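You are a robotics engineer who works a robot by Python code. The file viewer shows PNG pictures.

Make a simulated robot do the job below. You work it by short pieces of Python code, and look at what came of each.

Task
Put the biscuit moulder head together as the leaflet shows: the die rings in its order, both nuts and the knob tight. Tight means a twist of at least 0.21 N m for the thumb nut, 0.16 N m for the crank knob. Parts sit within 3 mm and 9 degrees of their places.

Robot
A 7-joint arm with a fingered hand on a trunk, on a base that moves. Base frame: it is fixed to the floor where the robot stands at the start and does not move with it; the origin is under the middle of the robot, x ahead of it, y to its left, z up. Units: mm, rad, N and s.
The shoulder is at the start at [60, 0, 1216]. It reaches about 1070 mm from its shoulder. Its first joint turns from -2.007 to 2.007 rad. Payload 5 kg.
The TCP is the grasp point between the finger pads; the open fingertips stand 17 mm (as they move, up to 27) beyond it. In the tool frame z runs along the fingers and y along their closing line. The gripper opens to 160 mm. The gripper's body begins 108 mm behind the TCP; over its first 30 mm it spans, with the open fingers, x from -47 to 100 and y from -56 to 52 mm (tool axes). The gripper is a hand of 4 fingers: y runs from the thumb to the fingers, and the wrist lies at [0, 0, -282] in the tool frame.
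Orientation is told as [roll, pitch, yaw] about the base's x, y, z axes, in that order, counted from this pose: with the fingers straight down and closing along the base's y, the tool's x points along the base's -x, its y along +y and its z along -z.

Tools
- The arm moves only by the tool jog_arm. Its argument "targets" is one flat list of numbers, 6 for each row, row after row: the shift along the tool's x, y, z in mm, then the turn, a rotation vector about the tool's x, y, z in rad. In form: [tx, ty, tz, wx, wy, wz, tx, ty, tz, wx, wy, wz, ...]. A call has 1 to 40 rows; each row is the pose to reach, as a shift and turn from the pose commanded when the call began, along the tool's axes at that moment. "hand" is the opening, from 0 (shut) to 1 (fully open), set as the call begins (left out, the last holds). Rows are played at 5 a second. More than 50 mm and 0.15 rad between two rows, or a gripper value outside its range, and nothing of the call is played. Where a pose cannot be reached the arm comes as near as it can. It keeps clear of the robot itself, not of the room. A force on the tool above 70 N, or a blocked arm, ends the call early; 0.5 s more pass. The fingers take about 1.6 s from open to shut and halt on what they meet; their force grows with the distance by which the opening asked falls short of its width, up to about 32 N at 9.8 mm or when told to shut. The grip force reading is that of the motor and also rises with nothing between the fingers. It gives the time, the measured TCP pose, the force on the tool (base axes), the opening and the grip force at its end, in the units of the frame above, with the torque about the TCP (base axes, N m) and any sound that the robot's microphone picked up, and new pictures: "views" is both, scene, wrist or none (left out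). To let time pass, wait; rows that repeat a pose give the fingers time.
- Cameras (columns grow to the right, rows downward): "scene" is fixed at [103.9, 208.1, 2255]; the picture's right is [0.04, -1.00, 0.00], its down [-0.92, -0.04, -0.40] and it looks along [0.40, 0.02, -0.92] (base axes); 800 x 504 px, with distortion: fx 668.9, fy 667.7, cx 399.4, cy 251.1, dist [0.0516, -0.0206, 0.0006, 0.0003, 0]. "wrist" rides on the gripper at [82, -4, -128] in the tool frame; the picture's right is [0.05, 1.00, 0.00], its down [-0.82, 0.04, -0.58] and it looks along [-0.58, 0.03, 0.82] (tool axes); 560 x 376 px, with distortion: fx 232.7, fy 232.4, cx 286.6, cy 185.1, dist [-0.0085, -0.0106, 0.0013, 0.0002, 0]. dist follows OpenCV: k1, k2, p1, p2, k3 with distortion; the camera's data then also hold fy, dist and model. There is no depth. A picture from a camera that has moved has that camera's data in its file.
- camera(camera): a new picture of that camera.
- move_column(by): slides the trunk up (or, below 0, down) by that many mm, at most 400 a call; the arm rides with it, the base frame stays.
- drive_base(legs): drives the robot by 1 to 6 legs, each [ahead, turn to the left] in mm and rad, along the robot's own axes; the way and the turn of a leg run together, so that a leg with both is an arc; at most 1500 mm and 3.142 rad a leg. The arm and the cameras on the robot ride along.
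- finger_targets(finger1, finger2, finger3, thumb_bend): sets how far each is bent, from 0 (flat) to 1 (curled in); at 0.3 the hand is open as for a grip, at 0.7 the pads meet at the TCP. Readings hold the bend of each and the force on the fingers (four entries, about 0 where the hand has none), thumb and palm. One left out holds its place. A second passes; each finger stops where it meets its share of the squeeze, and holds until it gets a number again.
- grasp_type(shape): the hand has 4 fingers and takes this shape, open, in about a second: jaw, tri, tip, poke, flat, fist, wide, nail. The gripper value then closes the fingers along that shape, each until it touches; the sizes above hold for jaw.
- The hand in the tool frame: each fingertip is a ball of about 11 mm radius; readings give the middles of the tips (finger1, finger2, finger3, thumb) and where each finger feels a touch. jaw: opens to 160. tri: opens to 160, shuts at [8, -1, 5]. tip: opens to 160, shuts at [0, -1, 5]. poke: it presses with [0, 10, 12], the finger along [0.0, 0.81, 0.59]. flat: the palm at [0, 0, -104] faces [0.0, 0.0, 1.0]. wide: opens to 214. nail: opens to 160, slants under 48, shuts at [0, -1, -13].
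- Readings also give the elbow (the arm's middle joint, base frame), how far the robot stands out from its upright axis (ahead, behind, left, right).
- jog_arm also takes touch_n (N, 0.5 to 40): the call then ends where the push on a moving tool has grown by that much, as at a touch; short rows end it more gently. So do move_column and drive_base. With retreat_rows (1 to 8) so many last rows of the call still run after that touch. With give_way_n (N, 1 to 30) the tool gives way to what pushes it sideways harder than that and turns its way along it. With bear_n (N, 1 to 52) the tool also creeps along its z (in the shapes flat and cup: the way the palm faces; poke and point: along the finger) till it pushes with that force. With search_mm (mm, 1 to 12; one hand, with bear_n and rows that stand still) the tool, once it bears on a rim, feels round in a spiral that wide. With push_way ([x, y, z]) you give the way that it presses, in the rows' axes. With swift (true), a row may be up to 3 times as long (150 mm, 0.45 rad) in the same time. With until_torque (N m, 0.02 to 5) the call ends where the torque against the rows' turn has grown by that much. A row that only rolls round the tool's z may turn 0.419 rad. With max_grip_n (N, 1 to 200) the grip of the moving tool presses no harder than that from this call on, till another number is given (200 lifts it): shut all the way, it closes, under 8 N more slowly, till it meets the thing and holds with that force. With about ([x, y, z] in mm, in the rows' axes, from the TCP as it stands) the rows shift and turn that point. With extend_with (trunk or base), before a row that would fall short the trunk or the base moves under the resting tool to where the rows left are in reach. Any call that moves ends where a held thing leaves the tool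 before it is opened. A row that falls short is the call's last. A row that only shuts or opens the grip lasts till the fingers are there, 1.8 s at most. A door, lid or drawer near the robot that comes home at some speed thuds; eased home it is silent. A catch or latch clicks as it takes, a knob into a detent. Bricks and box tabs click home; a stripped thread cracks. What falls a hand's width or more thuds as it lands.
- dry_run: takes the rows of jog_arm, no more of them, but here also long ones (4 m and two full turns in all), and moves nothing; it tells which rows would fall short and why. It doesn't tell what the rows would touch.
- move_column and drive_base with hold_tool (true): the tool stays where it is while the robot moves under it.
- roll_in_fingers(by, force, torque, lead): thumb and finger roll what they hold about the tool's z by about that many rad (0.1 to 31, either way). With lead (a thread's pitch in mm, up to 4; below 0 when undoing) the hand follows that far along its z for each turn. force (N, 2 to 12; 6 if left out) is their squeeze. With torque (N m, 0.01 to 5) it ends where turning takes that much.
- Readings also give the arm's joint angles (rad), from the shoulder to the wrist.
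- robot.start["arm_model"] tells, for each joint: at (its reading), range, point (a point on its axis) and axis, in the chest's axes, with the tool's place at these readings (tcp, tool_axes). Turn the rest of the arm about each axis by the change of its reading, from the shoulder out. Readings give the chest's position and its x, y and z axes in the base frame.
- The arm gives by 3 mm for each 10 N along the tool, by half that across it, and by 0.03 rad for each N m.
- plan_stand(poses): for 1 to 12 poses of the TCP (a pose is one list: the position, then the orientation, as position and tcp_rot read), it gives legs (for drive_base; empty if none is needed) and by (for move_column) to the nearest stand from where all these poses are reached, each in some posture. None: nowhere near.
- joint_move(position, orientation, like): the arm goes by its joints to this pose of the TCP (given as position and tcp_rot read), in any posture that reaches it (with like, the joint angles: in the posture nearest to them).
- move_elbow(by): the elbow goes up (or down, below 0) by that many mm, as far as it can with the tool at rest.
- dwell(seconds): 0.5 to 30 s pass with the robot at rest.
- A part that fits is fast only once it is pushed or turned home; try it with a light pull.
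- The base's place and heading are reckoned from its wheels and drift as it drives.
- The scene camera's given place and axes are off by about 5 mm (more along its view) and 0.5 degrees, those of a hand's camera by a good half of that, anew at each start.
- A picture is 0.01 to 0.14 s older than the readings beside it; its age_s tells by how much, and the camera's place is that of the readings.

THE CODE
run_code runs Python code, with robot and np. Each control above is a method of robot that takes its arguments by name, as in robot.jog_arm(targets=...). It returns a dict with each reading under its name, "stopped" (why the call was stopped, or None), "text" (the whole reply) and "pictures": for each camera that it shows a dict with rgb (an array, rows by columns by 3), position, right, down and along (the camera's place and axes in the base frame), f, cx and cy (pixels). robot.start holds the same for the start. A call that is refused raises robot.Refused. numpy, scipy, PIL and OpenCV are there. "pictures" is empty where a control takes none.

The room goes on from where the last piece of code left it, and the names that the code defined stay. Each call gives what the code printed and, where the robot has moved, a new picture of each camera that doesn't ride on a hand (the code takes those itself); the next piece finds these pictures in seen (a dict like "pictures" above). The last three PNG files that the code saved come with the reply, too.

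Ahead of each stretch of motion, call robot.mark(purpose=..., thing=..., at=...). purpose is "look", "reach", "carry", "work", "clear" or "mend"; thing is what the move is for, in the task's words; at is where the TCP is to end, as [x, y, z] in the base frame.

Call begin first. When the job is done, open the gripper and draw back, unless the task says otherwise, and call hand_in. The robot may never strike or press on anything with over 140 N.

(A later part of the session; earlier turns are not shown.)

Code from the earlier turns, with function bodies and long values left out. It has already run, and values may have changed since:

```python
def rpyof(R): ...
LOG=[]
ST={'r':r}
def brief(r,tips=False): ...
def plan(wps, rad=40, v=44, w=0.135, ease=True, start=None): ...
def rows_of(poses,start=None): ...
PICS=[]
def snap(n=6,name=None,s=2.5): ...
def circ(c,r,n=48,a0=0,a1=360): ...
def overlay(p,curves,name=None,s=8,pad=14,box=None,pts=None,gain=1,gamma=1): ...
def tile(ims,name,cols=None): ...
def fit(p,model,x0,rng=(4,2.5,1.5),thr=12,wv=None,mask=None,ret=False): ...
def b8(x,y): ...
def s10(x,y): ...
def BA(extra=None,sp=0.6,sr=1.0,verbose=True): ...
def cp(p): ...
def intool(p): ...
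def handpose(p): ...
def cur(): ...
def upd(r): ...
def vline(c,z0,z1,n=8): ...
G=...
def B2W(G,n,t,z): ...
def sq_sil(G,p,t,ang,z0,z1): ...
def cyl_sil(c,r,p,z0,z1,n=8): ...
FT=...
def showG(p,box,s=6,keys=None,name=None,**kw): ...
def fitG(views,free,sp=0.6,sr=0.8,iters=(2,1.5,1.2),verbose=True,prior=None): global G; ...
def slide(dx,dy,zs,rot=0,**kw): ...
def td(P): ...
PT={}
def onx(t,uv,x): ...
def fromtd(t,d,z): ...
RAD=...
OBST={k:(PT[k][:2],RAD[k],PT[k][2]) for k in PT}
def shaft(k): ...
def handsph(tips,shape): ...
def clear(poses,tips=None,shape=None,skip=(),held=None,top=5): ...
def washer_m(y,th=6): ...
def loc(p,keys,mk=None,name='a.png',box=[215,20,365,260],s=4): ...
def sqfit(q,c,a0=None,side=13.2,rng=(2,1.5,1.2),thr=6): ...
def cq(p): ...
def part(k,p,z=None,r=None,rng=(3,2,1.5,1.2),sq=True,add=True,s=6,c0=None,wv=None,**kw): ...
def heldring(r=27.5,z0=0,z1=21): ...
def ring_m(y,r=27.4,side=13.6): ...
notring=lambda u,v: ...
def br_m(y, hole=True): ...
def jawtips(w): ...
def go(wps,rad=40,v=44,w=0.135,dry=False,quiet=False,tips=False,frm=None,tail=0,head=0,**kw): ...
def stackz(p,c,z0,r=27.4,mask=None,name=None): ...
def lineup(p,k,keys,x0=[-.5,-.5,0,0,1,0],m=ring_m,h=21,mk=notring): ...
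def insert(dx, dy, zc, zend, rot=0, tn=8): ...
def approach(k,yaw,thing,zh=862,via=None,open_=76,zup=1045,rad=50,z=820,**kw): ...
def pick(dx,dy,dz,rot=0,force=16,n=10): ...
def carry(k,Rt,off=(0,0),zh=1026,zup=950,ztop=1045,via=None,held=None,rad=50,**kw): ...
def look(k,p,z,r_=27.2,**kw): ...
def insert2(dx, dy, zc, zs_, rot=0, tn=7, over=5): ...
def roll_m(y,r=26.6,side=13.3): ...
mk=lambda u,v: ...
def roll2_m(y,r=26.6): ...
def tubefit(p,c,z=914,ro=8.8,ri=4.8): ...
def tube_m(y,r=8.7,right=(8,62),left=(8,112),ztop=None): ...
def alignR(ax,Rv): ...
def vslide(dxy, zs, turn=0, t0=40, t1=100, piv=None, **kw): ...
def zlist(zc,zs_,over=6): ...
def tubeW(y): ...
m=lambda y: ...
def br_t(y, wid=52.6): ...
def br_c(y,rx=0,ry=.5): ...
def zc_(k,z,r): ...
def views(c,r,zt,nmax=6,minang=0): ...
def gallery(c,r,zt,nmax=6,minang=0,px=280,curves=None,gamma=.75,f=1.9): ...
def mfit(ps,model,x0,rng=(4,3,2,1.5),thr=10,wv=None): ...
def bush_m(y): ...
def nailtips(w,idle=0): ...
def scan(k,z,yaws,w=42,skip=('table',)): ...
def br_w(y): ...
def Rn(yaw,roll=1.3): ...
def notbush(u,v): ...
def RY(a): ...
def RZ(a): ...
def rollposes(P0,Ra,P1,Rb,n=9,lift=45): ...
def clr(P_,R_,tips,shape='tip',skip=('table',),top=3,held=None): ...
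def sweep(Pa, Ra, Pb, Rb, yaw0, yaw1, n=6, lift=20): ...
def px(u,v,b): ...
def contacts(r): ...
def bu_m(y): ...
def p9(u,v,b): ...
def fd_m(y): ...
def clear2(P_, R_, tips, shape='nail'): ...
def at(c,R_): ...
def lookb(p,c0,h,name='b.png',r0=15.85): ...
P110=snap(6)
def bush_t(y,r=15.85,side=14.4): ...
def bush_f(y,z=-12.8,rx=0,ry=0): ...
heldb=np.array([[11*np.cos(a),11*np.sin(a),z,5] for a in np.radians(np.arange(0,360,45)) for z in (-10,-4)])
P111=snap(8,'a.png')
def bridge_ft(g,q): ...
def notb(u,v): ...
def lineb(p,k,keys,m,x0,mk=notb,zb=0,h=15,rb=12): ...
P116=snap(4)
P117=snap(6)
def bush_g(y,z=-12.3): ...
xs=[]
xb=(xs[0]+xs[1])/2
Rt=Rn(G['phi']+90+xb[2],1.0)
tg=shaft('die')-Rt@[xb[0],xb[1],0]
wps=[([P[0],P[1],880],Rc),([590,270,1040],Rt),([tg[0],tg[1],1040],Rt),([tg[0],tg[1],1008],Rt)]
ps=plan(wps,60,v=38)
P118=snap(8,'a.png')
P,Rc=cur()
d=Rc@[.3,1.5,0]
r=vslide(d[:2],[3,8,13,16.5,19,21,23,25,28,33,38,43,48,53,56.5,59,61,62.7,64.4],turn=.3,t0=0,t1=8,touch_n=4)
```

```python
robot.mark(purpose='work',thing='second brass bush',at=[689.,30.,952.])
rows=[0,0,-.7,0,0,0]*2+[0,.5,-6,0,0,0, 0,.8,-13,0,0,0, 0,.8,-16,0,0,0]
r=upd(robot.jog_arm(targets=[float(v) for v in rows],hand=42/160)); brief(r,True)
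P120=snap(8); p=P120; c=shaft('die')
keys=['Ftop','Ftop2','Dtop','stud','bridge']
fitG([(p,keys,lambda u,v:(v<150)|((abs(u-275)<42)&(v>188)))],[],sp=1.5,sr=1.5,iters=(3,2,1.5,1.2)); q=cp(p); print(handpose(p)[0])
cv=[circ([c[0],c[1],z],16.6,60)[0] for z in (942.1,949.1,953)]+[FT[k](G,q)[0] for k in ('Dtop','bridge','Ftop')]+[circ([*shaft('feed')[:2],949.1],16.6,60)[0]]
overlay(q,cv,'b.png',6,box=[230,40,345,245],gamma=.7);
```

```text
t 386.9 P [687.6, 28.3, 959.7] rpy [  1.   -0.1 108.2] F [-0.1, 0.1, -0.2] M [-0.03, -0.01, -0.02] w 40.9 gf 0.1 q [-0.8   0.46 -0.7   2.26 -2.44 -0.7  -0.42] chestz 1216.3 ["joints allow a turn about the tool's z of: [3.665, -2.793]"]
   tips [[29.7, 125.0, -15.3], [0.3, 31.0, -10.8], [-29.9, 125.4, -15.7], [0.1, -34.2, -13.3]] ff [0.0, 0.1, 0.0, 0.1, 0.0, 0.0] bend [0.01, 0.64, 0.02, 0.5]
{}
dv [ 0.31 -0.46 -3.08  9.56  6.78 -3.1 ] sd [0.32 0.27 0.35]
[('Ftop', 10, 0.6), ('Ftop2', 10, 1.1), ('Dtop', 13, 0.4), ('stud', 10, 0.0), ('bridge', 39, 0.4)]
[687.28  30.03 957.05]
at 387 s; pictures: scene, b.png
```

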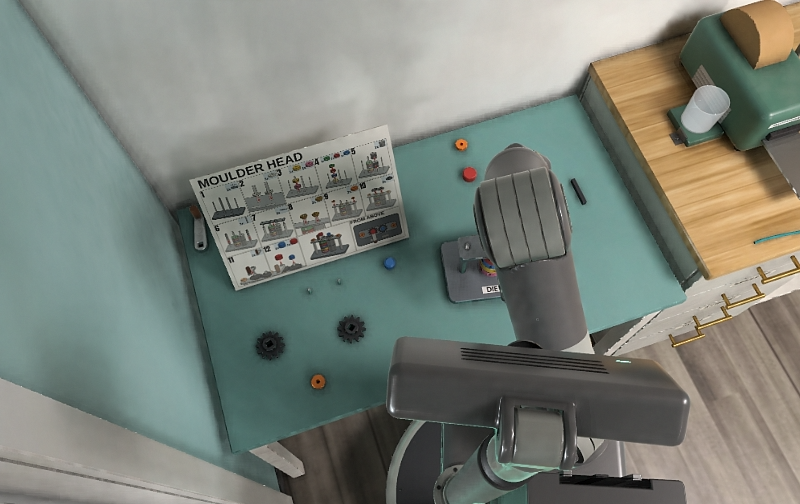

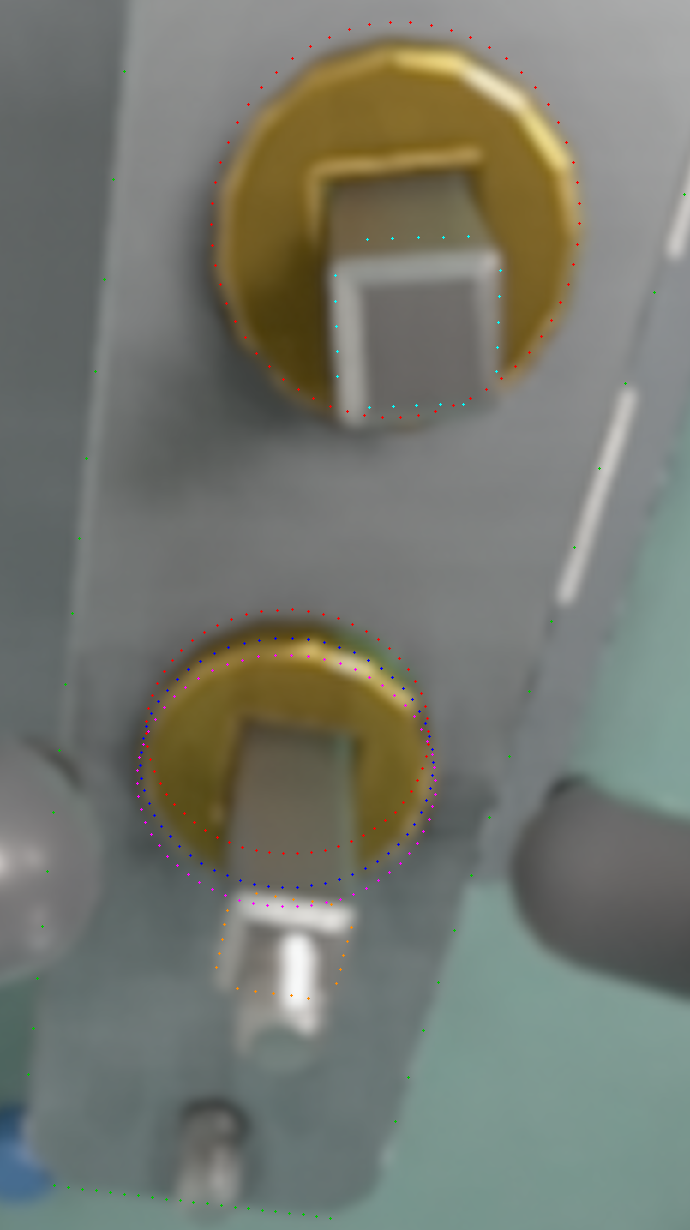

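```python
import inspect
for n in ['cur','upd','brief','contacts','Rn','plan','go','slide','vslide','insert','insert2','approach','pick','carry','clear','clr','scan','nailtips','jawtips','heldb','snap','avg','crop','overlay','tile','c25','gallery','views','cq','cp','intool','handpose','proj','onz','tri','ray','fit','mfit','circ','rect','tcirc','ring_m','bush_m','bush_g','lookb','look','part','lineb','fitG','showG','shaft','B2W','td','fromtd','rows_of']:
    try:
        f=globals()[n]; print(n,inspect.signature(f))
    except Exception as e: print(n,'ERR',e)
print(cur())
print(OBST)
print(PT, RAD)
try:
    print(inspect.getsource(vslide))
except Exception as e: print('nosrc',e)
```

```text
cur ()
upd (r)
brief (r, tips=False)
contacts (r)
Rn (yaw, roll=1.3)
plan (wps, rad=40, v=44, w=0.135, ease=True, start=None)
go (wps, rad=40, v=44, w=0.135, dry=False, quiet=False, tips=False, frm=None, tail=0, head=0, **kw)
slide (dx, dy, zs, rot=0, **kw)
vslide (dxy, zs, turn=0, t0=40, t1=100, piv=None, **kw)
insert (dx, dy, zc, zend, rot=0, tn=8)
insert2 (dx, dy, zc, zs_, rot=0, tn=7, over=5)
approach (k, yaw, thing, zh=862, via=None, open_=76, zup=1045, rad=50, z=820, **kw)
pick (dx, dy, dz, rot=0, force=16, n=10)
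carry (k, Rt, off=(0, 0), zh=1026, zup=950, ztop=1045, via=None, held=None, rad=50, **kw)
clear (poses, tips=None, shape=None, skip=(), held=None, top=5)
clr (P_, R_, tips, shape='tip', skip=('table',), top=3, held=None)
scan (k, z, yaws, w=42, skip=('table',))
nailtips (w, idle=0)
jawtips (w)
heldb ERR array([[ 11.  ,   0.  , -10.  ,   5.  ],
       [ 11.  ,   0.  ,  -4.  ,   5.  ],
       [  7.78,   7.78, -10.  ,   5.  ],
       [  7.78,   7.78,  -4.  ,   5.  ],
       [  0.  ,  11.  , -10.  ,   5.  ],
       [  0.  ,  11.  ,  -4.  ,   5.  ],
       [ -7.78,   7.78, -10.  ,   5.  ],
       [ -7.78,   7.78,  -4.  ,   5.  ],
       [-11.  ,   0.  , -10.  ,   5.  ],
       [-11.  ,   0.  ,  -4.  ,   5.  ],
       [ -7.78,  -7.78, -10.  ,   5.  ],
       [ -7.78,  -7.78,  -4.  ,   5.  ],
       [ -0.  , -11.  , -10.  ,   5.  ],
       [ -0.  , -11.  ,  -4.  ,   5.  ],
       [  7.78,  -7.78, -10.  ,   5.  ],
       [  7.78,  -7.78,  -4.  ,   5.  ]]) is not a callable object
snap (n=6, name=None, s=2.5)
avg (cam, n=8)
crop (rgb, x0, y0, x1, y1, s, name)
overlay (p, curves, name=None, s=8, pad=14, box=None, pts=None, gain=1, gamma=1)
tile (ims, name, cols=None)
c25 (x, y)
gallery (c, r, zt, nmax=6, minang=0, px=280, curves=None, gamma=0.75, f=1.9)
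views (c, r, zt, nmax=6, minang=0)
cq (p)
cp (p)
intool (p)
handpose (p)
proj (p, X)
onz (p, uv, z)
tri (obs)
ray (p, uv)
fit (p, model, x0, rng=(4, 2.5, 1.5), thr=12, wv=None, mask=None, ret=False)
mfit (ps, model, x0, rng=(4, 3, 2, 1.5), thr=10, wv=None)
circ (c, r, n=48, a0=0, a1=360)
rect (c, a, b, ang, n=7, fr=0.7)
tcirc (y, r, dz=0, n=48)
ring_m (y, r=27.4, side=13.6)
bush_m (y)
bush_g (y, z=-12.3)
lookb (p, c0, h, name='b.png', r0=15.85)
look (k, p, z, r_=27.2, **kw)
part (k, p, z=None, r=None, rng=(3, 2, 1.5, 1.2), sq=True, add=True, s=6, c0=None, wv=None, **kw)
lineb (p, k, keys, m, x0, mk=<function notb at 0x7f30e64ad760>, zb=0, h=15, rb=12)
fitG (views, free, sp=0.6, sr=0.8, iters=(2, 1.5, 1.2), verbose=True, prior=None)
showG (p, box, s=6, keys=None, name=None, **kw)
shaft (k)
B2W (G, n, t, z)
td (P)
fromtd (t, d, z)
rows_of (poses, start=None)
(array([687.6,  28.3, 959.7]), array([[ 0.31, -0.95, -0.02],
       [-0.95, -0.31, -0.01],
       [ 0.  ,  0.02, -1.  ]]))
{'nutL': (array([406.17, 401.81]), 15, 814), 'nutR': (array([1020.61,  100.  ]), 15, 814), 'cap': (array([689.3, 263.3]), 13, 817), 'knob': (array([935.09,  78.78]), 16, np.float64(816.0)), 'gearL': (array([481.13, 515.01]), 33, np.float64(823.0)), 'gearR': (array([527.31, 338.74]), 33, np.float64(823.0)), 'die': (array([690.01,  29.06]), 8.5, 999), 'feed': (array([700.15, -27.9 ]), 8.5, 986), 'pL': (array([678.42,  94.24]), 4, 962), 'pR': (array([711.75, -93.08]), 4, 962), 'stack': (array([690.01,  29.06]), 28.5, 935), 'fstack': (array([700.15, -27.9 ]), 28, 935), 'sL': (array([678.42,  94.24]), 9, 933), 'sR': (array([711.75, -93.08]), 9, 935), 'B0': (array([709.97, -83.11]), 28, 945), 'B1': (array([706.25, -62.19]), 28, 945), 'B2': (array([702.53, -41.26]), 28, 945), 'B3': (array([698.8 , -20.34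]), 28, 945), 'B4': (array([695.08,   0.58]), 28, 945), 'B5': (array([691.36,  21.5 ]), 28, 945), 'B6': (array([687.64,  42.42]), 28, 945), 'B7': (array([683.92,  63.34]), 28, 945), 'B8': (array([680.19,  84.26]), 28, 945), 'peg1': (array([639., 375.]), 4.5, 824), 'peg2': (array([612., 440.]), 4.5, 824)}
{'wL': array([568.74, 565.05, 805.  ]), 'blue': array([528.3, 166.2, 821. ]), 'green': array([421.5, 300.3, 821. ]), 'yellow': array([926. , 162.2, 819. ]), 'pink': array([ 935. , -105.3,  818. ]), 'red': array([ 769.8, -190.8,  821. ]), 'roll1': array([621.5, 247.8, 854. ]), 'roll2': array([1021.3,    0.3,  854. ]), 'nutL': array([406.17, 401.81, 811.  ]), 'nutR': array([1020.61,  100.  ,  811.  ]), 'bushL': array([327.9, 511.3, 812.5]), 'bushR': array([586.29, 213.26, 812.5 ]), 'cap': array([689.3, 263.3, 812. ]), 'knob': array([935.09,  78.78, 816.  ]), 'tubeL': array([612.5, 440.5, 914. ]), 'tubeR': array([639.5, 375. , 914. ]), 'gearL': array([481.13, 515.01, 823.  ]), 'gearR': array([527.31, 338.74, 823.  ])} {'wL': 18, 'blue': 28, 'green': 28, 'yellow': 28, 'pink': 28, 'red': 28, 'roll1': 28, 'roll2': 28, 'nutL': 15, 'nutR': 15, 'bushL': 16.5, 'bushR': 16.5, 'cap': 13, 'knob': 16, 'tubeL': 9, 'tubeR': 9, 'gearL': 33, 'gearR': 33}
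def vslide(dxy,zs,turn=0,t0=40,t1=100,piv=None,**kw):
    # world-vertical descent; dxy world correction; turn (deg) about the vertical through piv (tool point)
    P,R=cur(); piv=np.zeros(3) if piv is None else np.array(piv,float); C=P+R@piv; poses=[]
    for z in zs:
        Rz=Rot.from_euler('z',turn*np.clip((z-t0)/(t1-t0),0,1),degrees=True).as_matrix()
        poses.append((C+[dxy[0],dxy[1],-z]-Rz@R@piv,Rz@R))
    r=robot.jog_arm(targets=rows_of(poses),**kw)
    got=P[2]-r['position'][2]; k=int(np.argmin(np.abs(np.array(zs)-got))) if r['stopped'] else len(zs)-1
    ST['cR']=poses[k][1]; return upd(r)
at 387 s; pictures: none, as the robot has not moved
```

```python
p=snap(6,'a.png',2.5); brief(ST['r'],True)
for l in LOG[-12:]: print(l['t'],l['position'],np.round(np.degrees(l['tcp_rot']),1),l['gripper_width'],l['wrist_force'],l['stopped'])
print(ST['r']['text'])
```

```text
t 386.9 P [687.6, 28.3, 959.7] rpy [  1.   -0.1 108.2] F [-0.1, 0.1, -0.2] M [-0.03, -0.01, -0.02] w 40.9 gf 0.1 q [-0.8   0.46 -0.7   2.26 -2.44 -0.7  -0.42] chestz 1216.3 ["joints allow a turn about the tool's z of: [3.665, -2.793]"]
   tips [[29.7, 125.0, -15.3], [0.3, 31.0, -10.8], [-29.9, 125.4, -15.7], [0.1, -34.2, -13.3]] ff [0.0, 0.1, 0.0, 0.1, 0.0, 0.0] bend [0.01, 0.64, 0.02, 0.5]
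355.6 [700.2, -27.9, 944.8] [ 0.9  0.1 98.4] 28.5 [0.1, -0.5, 0.4] stopped in row 18: the force on the tool changed by as much as was asked; the commanded pose now lies on the row's line, as far along as the tool got
357.4 [699.0, -27.9, 945.1] [ 0.9  0.1 98.4] 41.4 [-0.3, 0.2, 0.1] None
358.4 [699.4, -27.7, 961.0] [ 0.9  0.1 98.4] 41.4 [-0.9, 0.4, 0.2] None
360.5 [699.8, -27.5, 960.9] [ 0.9  0.1 98.4] 19.2 [0.1, -0.8, -0.2] None
363.2 [701.7, -27.3, 951.0] [ 0.9  0.1 98.4] 16.2 [-0.3, 0.5, 1.8] stopped in row 10: the force on the tool changed by as much as was asked; the commanded pose now lies on the row's line, as far along as the tool got
368.7 [321.3, 509.9, 831.8] [ 0.9  0.1 98.4] 41.7 [0.0, -0.2, 0.6] None
371.6 [326.3, 511.6, 798.9] [ 0.8  0.1 98.4] 41.8 [0.7, -0.1, 0.8] stopped in row 11: the force on the tool changed by as much as was asked; the commanded pose now lies on the row's line, as far along as the tool got
374.0 [326.2, 511.2, 799.1] [ 0.9  0.1 98.4] 28.7 [-0.9, 0.1, 0.7] None
375.6 [327.1, 510.5, 813.9] [ 0.9  0.1 98.4] 28.3 [0.6, -0.2, -0.5] None
380.2 [690.8, 29.9, 1006.2] [  1.1  -0.1 107.7] 28.2 [0.4, 0.5, -0.9] None
384.7 [688.5, 30.1, 944.0] [  1.    0.  108.2] 28.5 [-0.4, 1.6, 1.4] stopped in row 19: the force on the tool changed by as much as was asked; the commanded pose now lies on the row's line, as far along as the tool got
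386.9 [687.6, 28.3, 959.7] [  1.   -0.1 108.2] 40.9 [-0.1, 0.1, -0.2] None
t: 386.9
position: [687.6, 28.3, 959.7]
tcp_rot: [0.018, -0.001, 1.889]
wrist_force: [-0.1, 0.1, -0.2]
moment: [-0.03, -0.01, -0.02]
gripper_width: 40.9
finger_force: 0.1
shape: nail
bend: [0.01, 0.64, 0.02, 0.5]
finger forces: [0.0, 0.1, 0.0, 0.1, 0.0, 0.0]
fingertips: [[29.7, 125.0, -15.3], [0.3, 31.0, -10.8], [-29.9, 125.4, -15.7], [0.1, -34.2, -13.3]]
joint angles: [-0.799, 0.461, -0.695, 2.258, -2.44, -0.698, -0.421]
elbow: [452.7, 83.1, 1548.1]
joints allow a turn about the tool's z of: [3.665, -2.793]
trunk travel left (down, up): [-826.0, 164.0]
robot x, y, heading: [235.3, -47.7, 0.01]
stands out: [549.0, 302.0, 345.0, 345.0]
chest position: [235.6, -43.9, 1216.3]
chest axes: [[1.0, 0.0049, 0.0001], [-0.0049, 1.0, 0.0], [-0.0001, 0.0, 1.0]]
at 387 s; pictures: a.png
```

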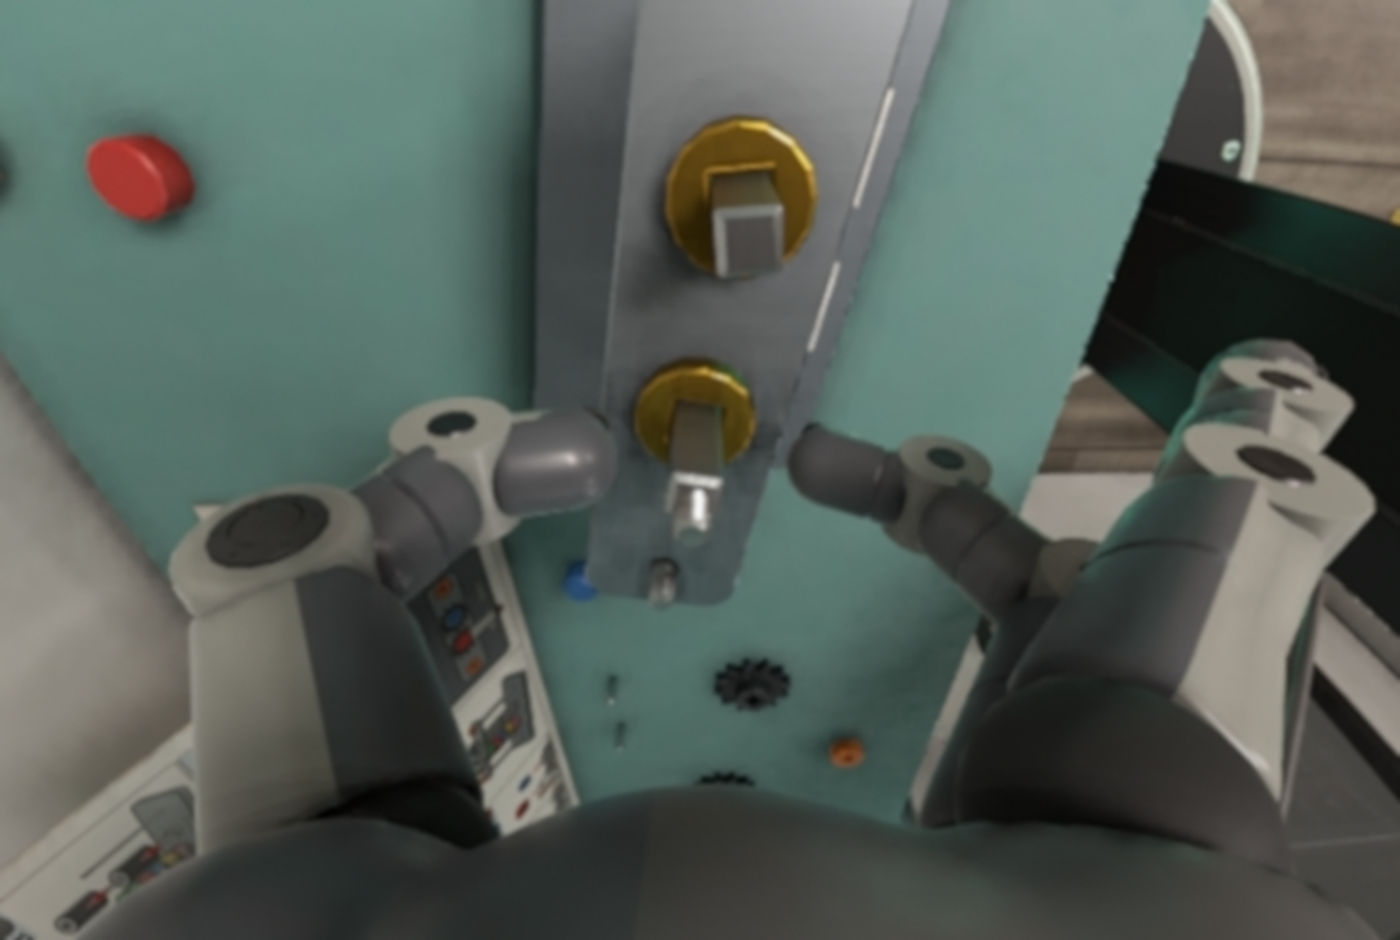

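```python
robot.mark(purpose='work',thing='second brass bush',at=[689,29,951])
r=vslide([1.2,0.4],[0,0,0,1.5,3,4.5,6,7.5,9,10.5,12,13.5,15],hand=19/160,touch_n=14); brief(r,True); print(r['stopped']); contacts(r)
p=snap(6,'a.png',2.5)
```

```text
t 390.2 P [689.6, 29.0, 949.7] rpy [  0.7   0.  108.2] F [-1.6, 0.4, 1.5] M [0.0, -0.05, 0.02] w 15.0 gf 7.7 q [-0.78  0.48 -0.67  2.26 -2.42 -0.67 -0.45] chestz 1216.2 ['touch: [-, [1.3, 6.1, -13.2], -, [-0.4, -13.0, -6.1]]', "joints allow a turn about the tool's z of: [3.665, -2.793]", "stopped in row 13: the force on the tool changed by as much as was asked; the commanded pose now lies on the row's line, as far along as the tool got"]
   tips [[29.9, 114.8, -7.5], [-0.1, 15.3, -14.2], [-30.0, 112.2, -3.6], [0.6, -18.0, -16.7]] ff [0.0, 2.3, 0.0, 0.0, 1.5, 0.0] bend [0.1, 0.73, 0.12, 0.57]
stopped in row 13: the force on the tool changed by as much as was asked; the commanded pose now lies on the row's line, as far along as the tool got
  finger 1 offset [ 9.16  1.54 -1.11] down deg 7 at [684.36  25.91 962.97]
  finger 3 offset [ -5.18  -0.65 -10.54] down deg 64 at [701.89  33.47 955.64]
at 390 s; pictures: scene, a.png
```

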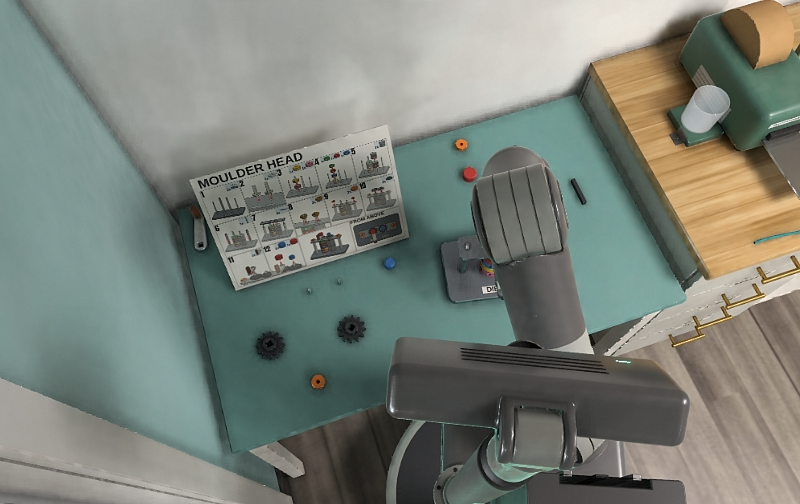

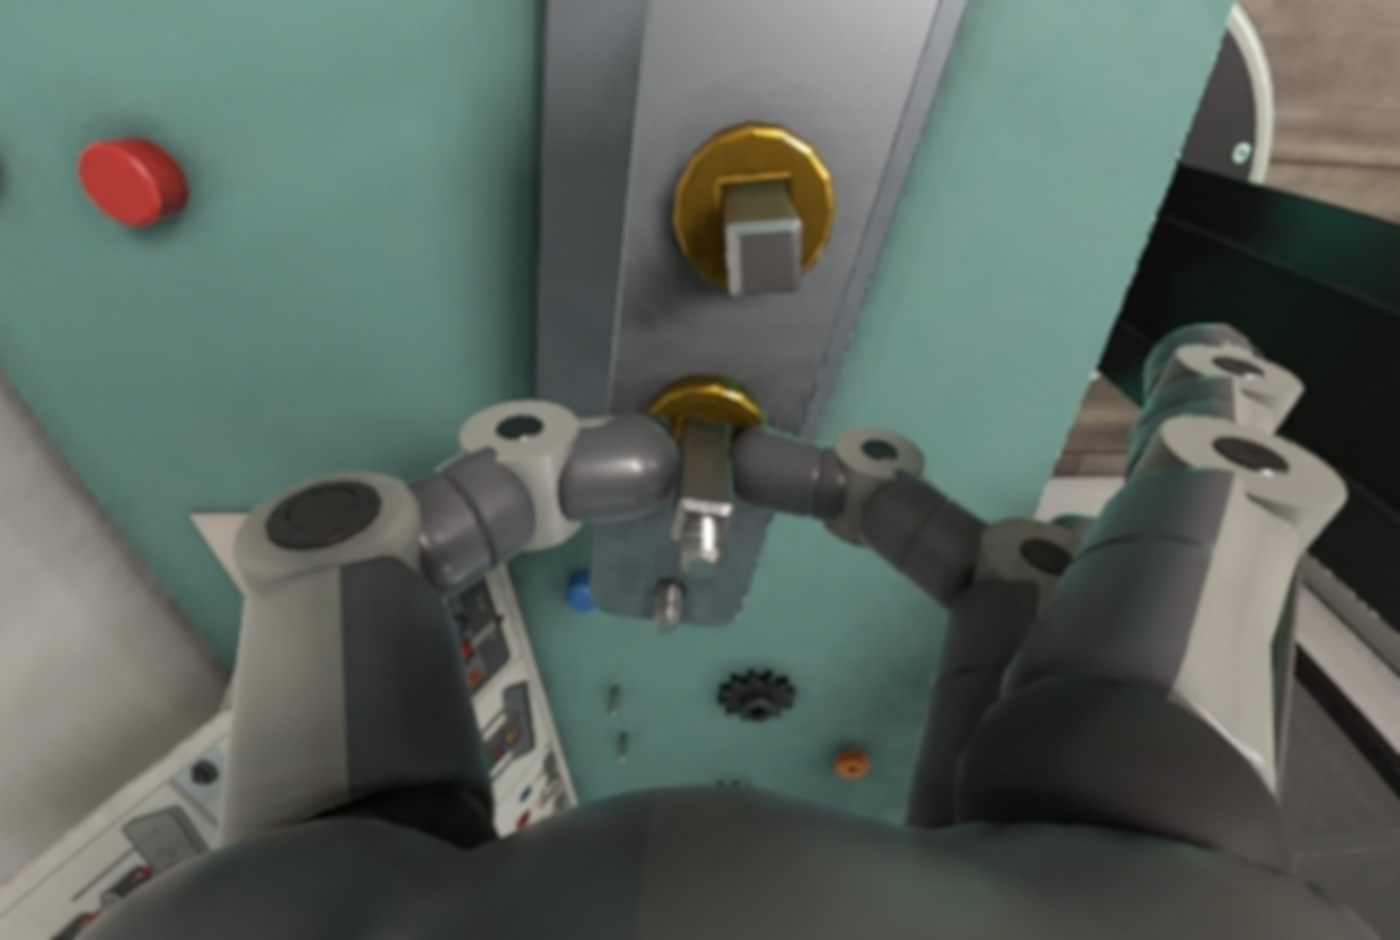

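```python
for l in LOG[-14:]:
    if l['t'] in (363.2,360.5,390.2,355.6,384.7):
        print(l['t'],l['position'],l['fingertips'],l.get('touch'),l['finger forces']); contacts(l)
print(len(PICS))
ims=[]
for i in (len(PICS)-2,len(PICS)-1):
    p=PICS[i]; q=cq(p)
    ims.append(overlay(q,[circ(np.r_[shaft('die')[:2],949.1],16.75)[0],circ(np.r_[shaft('feed')[:2],949.1],16.75)[0],FT['Dtop'](G,q)[0],FT['Ftop'](G,q)[0]],None,6,box=[235,35,345,235],gamma=.7))
tile(ims,'b.png')
```

```text
355.6 [700.2, -27.9, 944.8] [[30.0, 99.3, 2.5], [0.3, 23.4, -12.4], [-30.4, 94.4, 4.7], [0.2, -27.6, -13.8]] [None, [-1.2, 16.1, -11.8], None, [0.7, -19.3, -10.3]] [0.0, 7.7, 0.0, 0.1, 8.4, 0.0]
  finger 1 offset [ 6.99  2.55 -0.71] down deg 5 at [684.27 -29.02 956.84]
  finger 3 offset [-8.19 -1.71 -3.37] down deg 22 at [719.55 -25.75 954.81]
360.5 [699.8, -27.5, 960.9] [[30.6, 122.3, -12.7], [-0.2, 19.8, -11.9], [-29.6, 123.3, -13.3], [0.1, -21.9, -14.1]] None [0.0, 0.0, 0.1, 0.0, 0.1, 0.0]
363.2 [701.7, -27.3, 951.0] [[29.9, 117.6, -9.1], [-0.1, 16.5, -14.6], [-30.1, 116.1, -6.6], [0.3, -18.8, -14.7]] [None, [-2.9, 7.8, -14.0], None, [1.0, -14.4, -4.3]] [0.0, 1.7, 0.0, 0.0, 2.1, 0.0]
  finger 1 offset [ 8.19  4.04 -0.73] down deg 5 at [693.77 -25.52 965.11]
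  finger 3 offset [ -4.4   -1.37 -10.33] down deg 66 at [716.15 -26.18 955.08]
384.7 [688.5, 30.1, 944.0] [[30.9, 94.7, 5.5], [0.1, 24.0, -11.4], [-30.2, 94.3, 5.3], [-0.3, -28.5, -14.8]] [None, [0.5, 16.4, -12.3], None, [0.3, -19.4, -11.6]] [0.1, 6.9, 0.1, 0.1, 8.1, 0.0]
  finger 1 offset [7.36 2.   0.76] down deg -6 at [673.29  24.56 956.59]
  finger 3 offset [-8.51 -3.43 -3.04] down deg 18 at [707.22  35.95 955.25]
390.2 [689.6, 29.0, 949.7] [[29.9, 114.8, -7.5], [-0.1, 15.3, -14.2], [-30.0, 112.2, -3.6], [0.6, -18.0, -16.7]] [None, [1.3, 6.1, -13.2], None, [-0.4, -13.0, -6.1]] [0.0, 2.3, 0.0, 0.0, 1.5, 0.0]
  finger 1 offset [ 9.16  1.54 -1.11] down deg 7 at [684.36  25.91 962.97]
  finger 3 offset [ -5.18  -0.65 -10.54] down deg 64 at [701.89  33.47 955.64]
123
at 390 s; pictures: b.png
```

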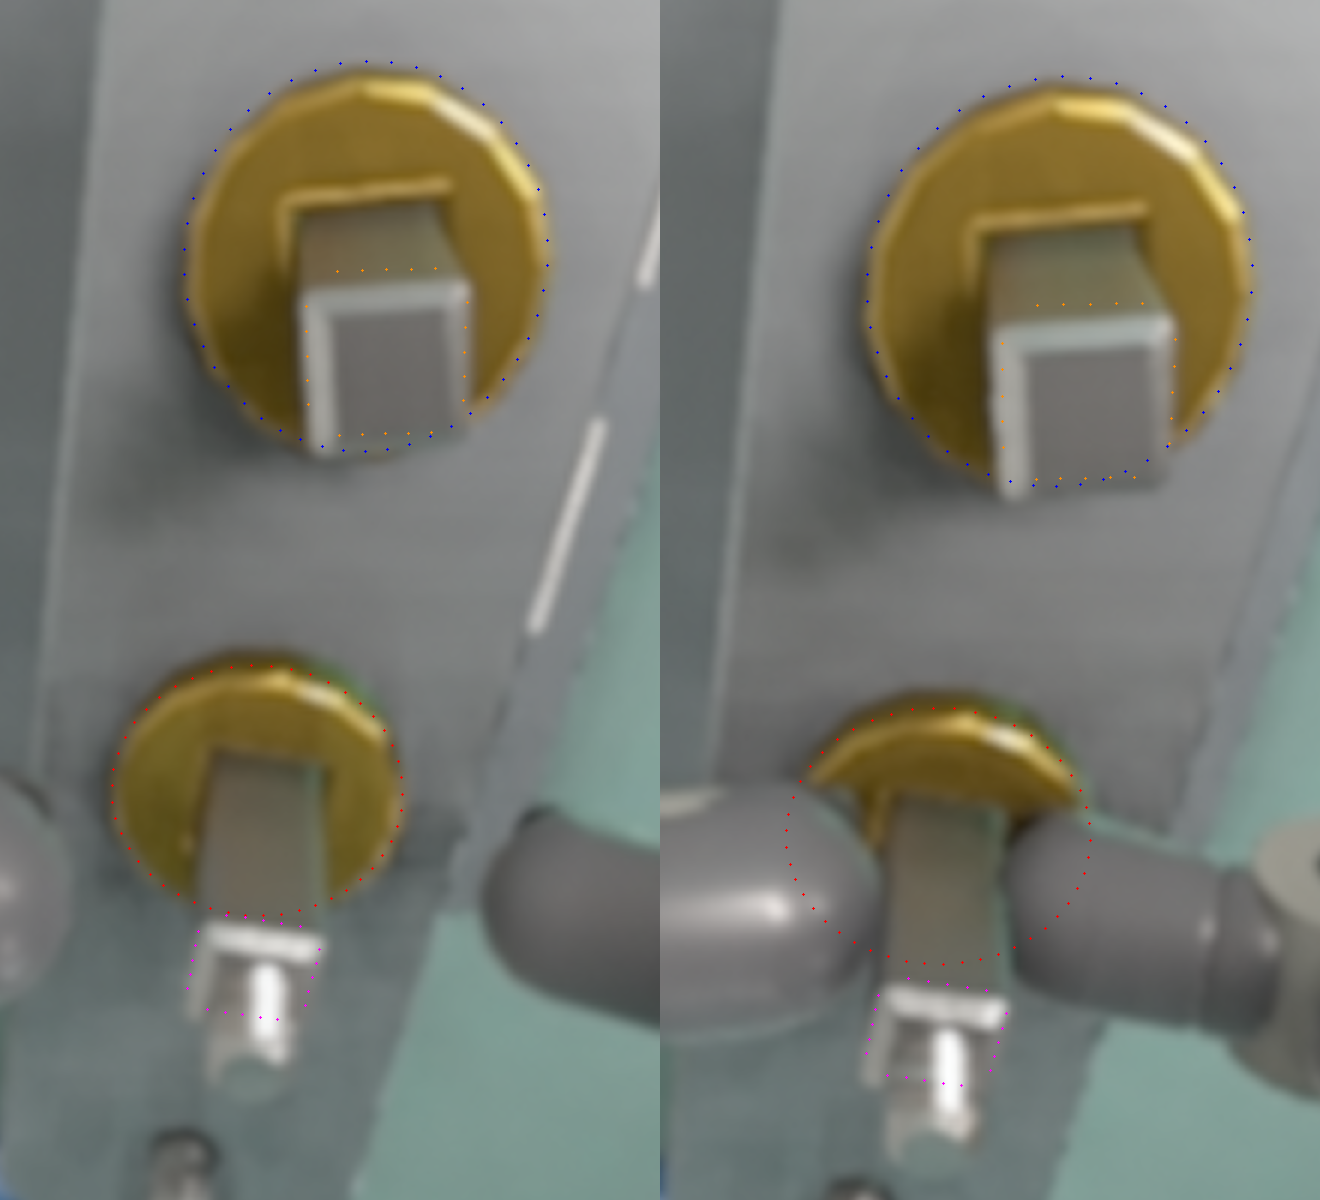

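```python
ims=gallery(PT['nutL'],15,808,nmax=8,px=300)+gallery(PT['nutR'],15,808,nmax=4,px=300)
ims+=gallery(PT['nutL'],15,808,nmax=4,px=300,minang=45)+gallery(PT['nutR'],15,808,nmax=4,px=300,minang=40)
tile(ims,'a.png',4)
print(td(PT['nutR']),td(PT['knob']),td(PT['nutL']))
```

```text
[-273.36  550.49] [-262.44  463.05] [229.06  85.51]
at 390 s; pictures: a.png
```

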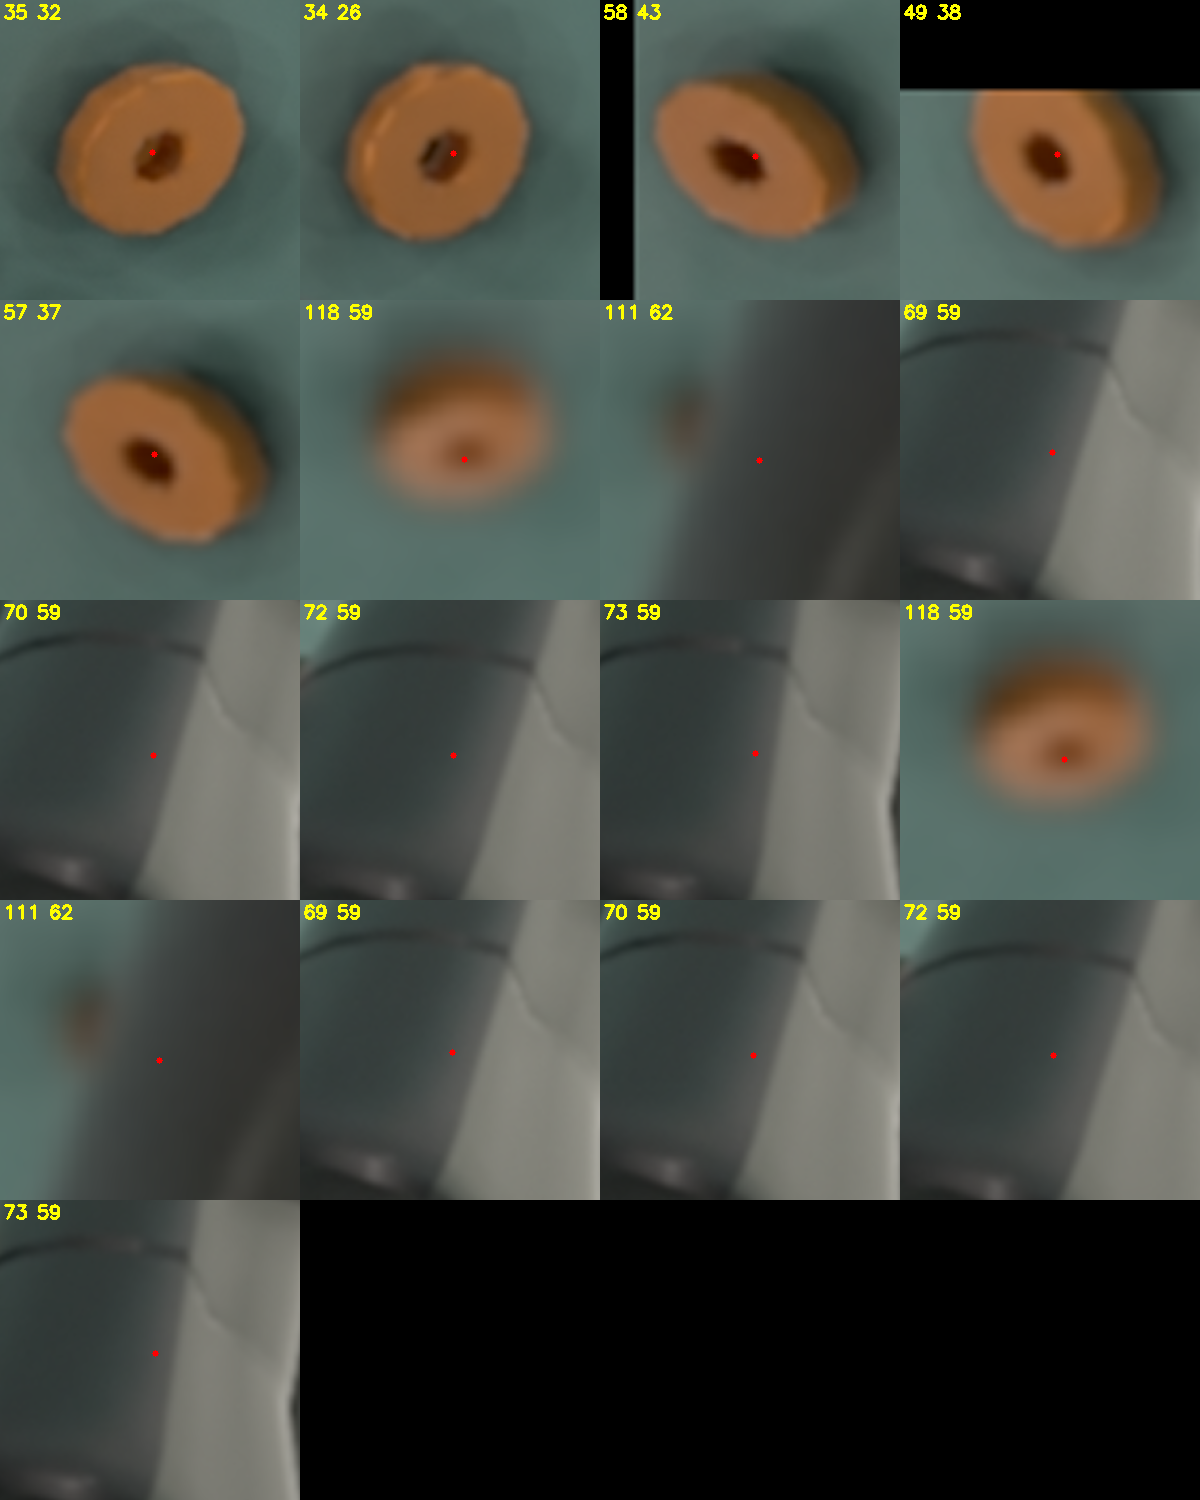

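```python
ims=[]
for i in (58,57,49,35,34):
    p=PICS[i]; q=cq(p)
    c=PT['nutL']; d=q['position'][:2]-c[:2]; a=np.degrees(np.arctan2(d[1],d[0]))
    ims.append(overlay(q,[circ([406.4,401,811],14.6)[0],circ([406.4,401,797.5],14.6,24,a-80,a+80)[0],circ([406.4,401,811],4.3,16)[0]],None,12,pad=6,gamma=.7))
tile(ims,'a.png',3)
```

```text
at 390 s; pictures: none, as the robot has not moved
```

```python
ims=[]
for i in (58,57,49,35,34):
    p=PICS[i]; q=cq(p)
    c=PT['nutL']; d=q['position'][:2]-c[:2]; a=np.degrees(np.arctan2(d[1],d[0]))
    ims.append(overlay(q,[circ([406.4,401,811],14.6)[0],circ([406.4,401,797.5],14.6,24,a-80,a+80)[0],circ([406.4,401,811],4.3,16)[0]],None,7,pad=6,gamma=.7))
print([i.shape for i in ims])
tile(ims,'b.png',3)
```

```text
[(364, 434, 3), (315, 371, 3), (322, 371, 3), (476, 518, 3), (406, 420, 3)]
at 390 s; pictures: b.png
```

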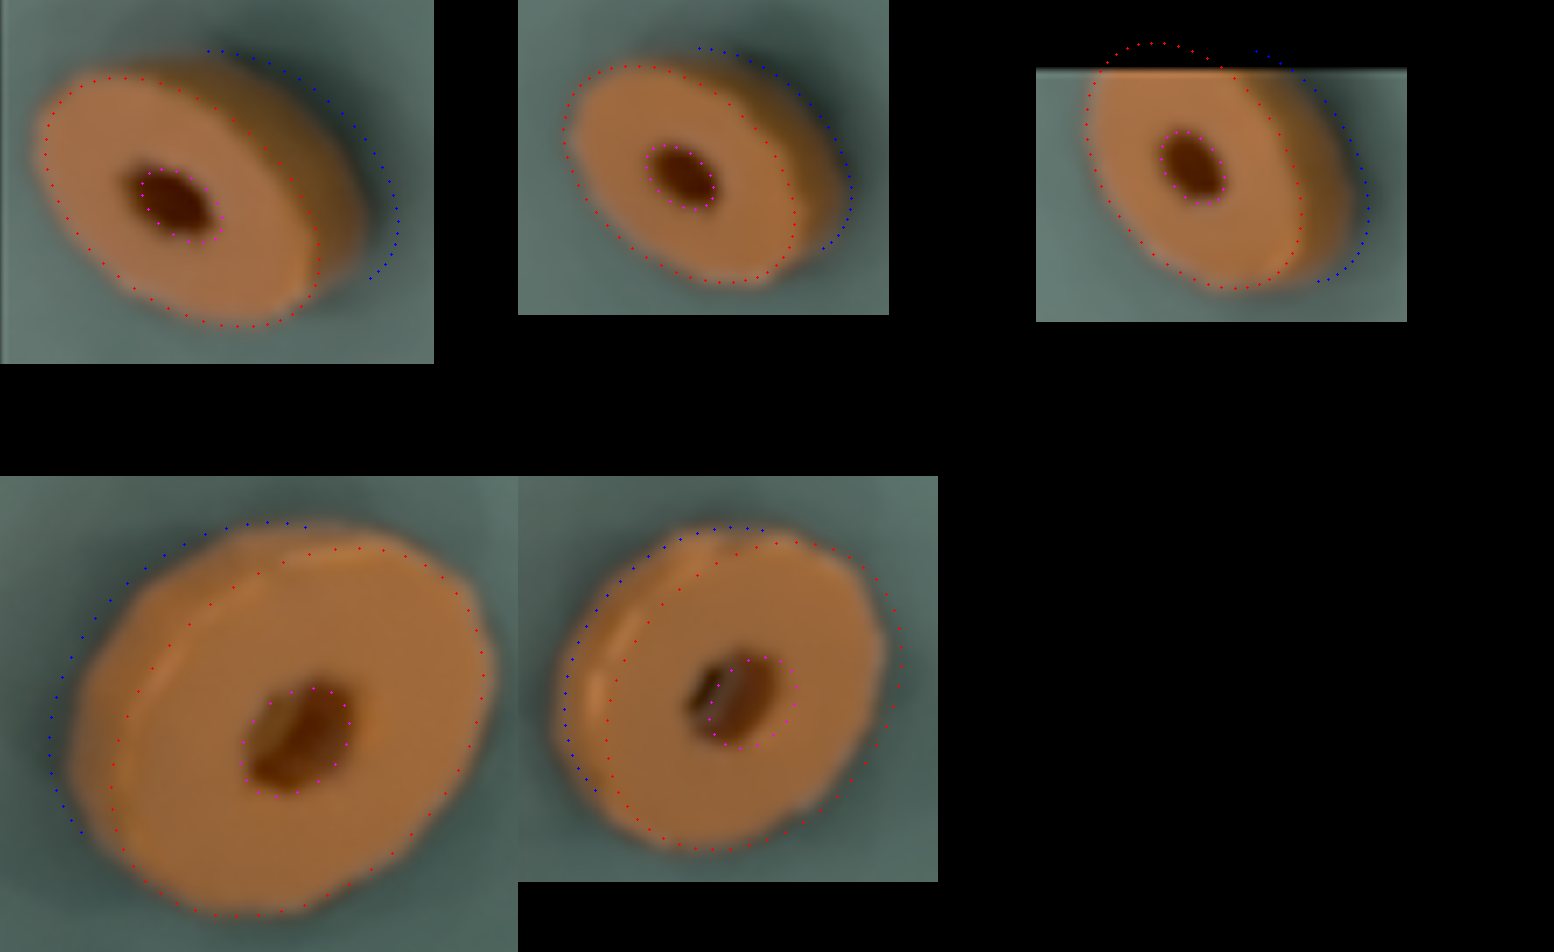

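```python
OBST['bushD']=(shaft('die')[:2],17,952); OBST['bushF']=(shaft('feed')[:2],17,952)
P,R=cur(); c=np.array([406.4,401.0]); Rg=Rn(100,1)
off=Rg@[0,-1.3,0]
wps=[(np.r_[P[:2],1035],R),(np.r_[P[:2]+[-60,70],1035],R),(np.r_[c-off[:2],905],Rg),(np.r_[c-off[:2],830],Rg)]
poses=plan(wps,40)
print(len(poses),clear(poses[3:],nailtips(41),'nail',top=8))
d=go(wps,dry=True,head=1)
```

```text
16 [('die', (20.5, 0, 24)), ('nutL', (21.5, 12, 12)), ('table', (32.4, 12, 24)), ('pL', (38.4, 0, 24)), ('bushD', (46.0, 0, 24)), ('B6', (48.0, 0, 24)), ('B7', (48.0, 0, 24)), ('B8', (48.0, 0, 24))]
17 rows every row is in reach
fingertips at the last pose, as now bent (base frame): [[296.0, 350.0, 841.0], [390.0, 397.0, 846.0], [290.0, 410.0, 838.0], [422.0, 403.0, 848.0]]
at 390 s; pictures: scene
```

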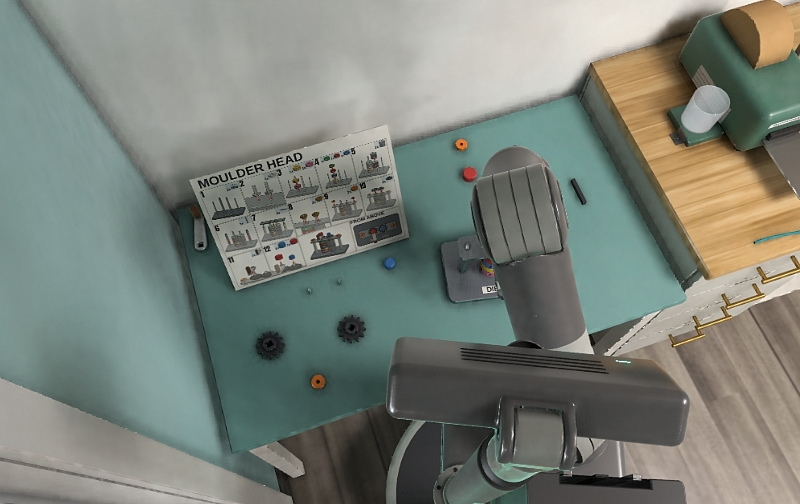

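```python
def gon(c,r,ang,n=12,k=3,fr=.55):
    X=[];T=[];hl=r*np.tan(np.pi/n)
    for i in range(n):
        a=np.radians(ang)+2*np.pi*i/n; u=np.array([np.cos(a),np.sin(a),0]); t=np.array([-np.sin(a),np.cos(a),0])
        for s in np.linspace(-fr,fr,k): X.append(np.array(c)+r*u+s*hl*t); T.append(t)
    return np.array(X),np.array(T)
def nutsil(q,c,zt,h,r,ang,n=12,k=5):
    # silhouette: far side at the top edge, near side at the bottom edge
    X,T=gon([c[0],c[1],zt],r,ang,n,k,.75); N=np.c_[T[:,1],-T[:,0]]
    return X,T,N
def fitnut(p,c0,zt,h=11,r0=14.6,n=12,angs=range(0,30,6),show=True,q=None):
    q=cq(p) if q is None else q; best=[]
    for a0 in angs:
        X,T,N=nutsil(q,c0,zt,h,r0,a0,n); v=q['position'][:2]-X[:,:2]; cs=(v*N).sum(1)/np.linalg.norm(v,axis=1); near=cs>0; keep=np.abs(cs)>.2
        def m(y):
            X,T,N=nutsil(q,y[:2],zt,h,y[2],y[3],n); X[near,2]=zt-y[4]; return X[keep],T[keep]
        x,res,k=fit(q,m,[c0[0],c0[1],r0,a0,h],rng=(4,2.5,1.5,1.2),thr=8,wv=np.array([1,0,-1.])); best.append((res,x,m,k))
    best.sort(key=lambda a:a[0]); print([(round(b[0],2),np.round(b[1],1).tolist(),int(b[3])) for b in best[:3]])
    return best[0][1],overlay(q,[best[0][2](best[0][1])[0]],None,7,pad=6,gamma=.7)
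ims=[fitnut(PICS[i],[406.4,401],809.5)[1] for i in (35,34,58,57)]
tile(ims,'b.png',4)
```

```text
[(np.float64(0.08), [406.9, 402.2, 14.6, 13.0, 9.7], 50), (np.float64(0.09), [407.0, 402.2, 14.6, 13.5, 9.7], 53), (np.float64(0.09), [407.0, 402.2, 14.6, 13.0, 9.7], 55)]
[(np.float64(0.1), [406.0, 399.7, 14.4, 15.2, 10.2], 50), (np.float64(0.1), [405.8, 399.6, 14.6, 14.5, 9.4], 55), (np.float64(0.1), [405.9, 399.5, 14.6, 16.0, 9.3], 55)]
[(np.float64(0.1), [403.9, 400.2, 14.3, 13.5, 9.8], 50), (np.float64(0.11), [404.0, 400.3, 14.4, 16.2, 9.7], 55), (np.float64(0.11), [403.9, 400.3, 14.3, 15.9, 9.9], 55)]
[(np.float64(0.1), [406.6, 400.7, 14.4, 15.0, 9.3], 51), (np.float64(0.11), [406.4, 400.6, 14.2, 11.9, 9.9], 47), (np.float64(0.11), [406.3, 400.6, 14.2, 16.0, 10.1], 55)]
at 390 s; pictures: none, as the robot has not moved
```

```python
P,R=cur(); c=np.array([406.3,400.8]); Rg=Rn(104,1)
off=Rg@[0,-1.3,0]
wps=[(np.r_[P[:2],1035],R),(np.r_[P[:2]+[-60,70],1035],R),(np.r_[c-off[:2],895],Rg),(np.r_[c-off[:2],826],Rg)]
robot.mark(purpose='reach',thing='first thumb nut',at=[406,401,800])
r=go(wps,head=1,hand=41/160,tips=True)
p=snap(6,'a.png',2.5)
x,im=fitnut(p,c,809); Ph,Rh=handpose(p); print(Ph,np.degrees(rpyof(Rh)),'in tool',Rh.T@(np.r_[x[:2],809]-Ph)); tile([im],'b.png')
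```

```text
t 395.1 P [404.5, 398.4, 827.3] rpy [  0.7  -0.3 104.4] F [-0.1, -0.3, -1.2] M [-0.04, -0.04, -0.03] w 40.4 gf 0.0 q [-1.61  0.8  -0.34  2.06 -2.33 -0.46  0.59] chestz 1216.3 ["joints allow a turn about the tool's z of: [1.92, -4.014]"]
   tips [[30.1, 124.1, -14.6], [0.4, 31.1, -12.1], [-29.9, 124.8, -14.6], [-0.2, -33.2, -14.7]] ff [0.0, 0.0, 0.0, 0.0, 0.1, 0.0] bend [0.02, 0.64, 0.01, 0.5]
[(np.float64(0.11), [404.8, 401.4, 14.6, 16.6, 9.3], 53), (np.float64(0.12), [404.8, 401.3, 14.6, 17.0, 9.1], 50), (np.float64(0.13), [404.7, 401.7, 14.3, 16.2, 10.6], 53)]
[404.3  400.29 825.32] [  0.68  -0.25 104.19] in tool [-0.89 -0.91 16.31]
at 395 s; pictures: scene, a.png, b.png
```

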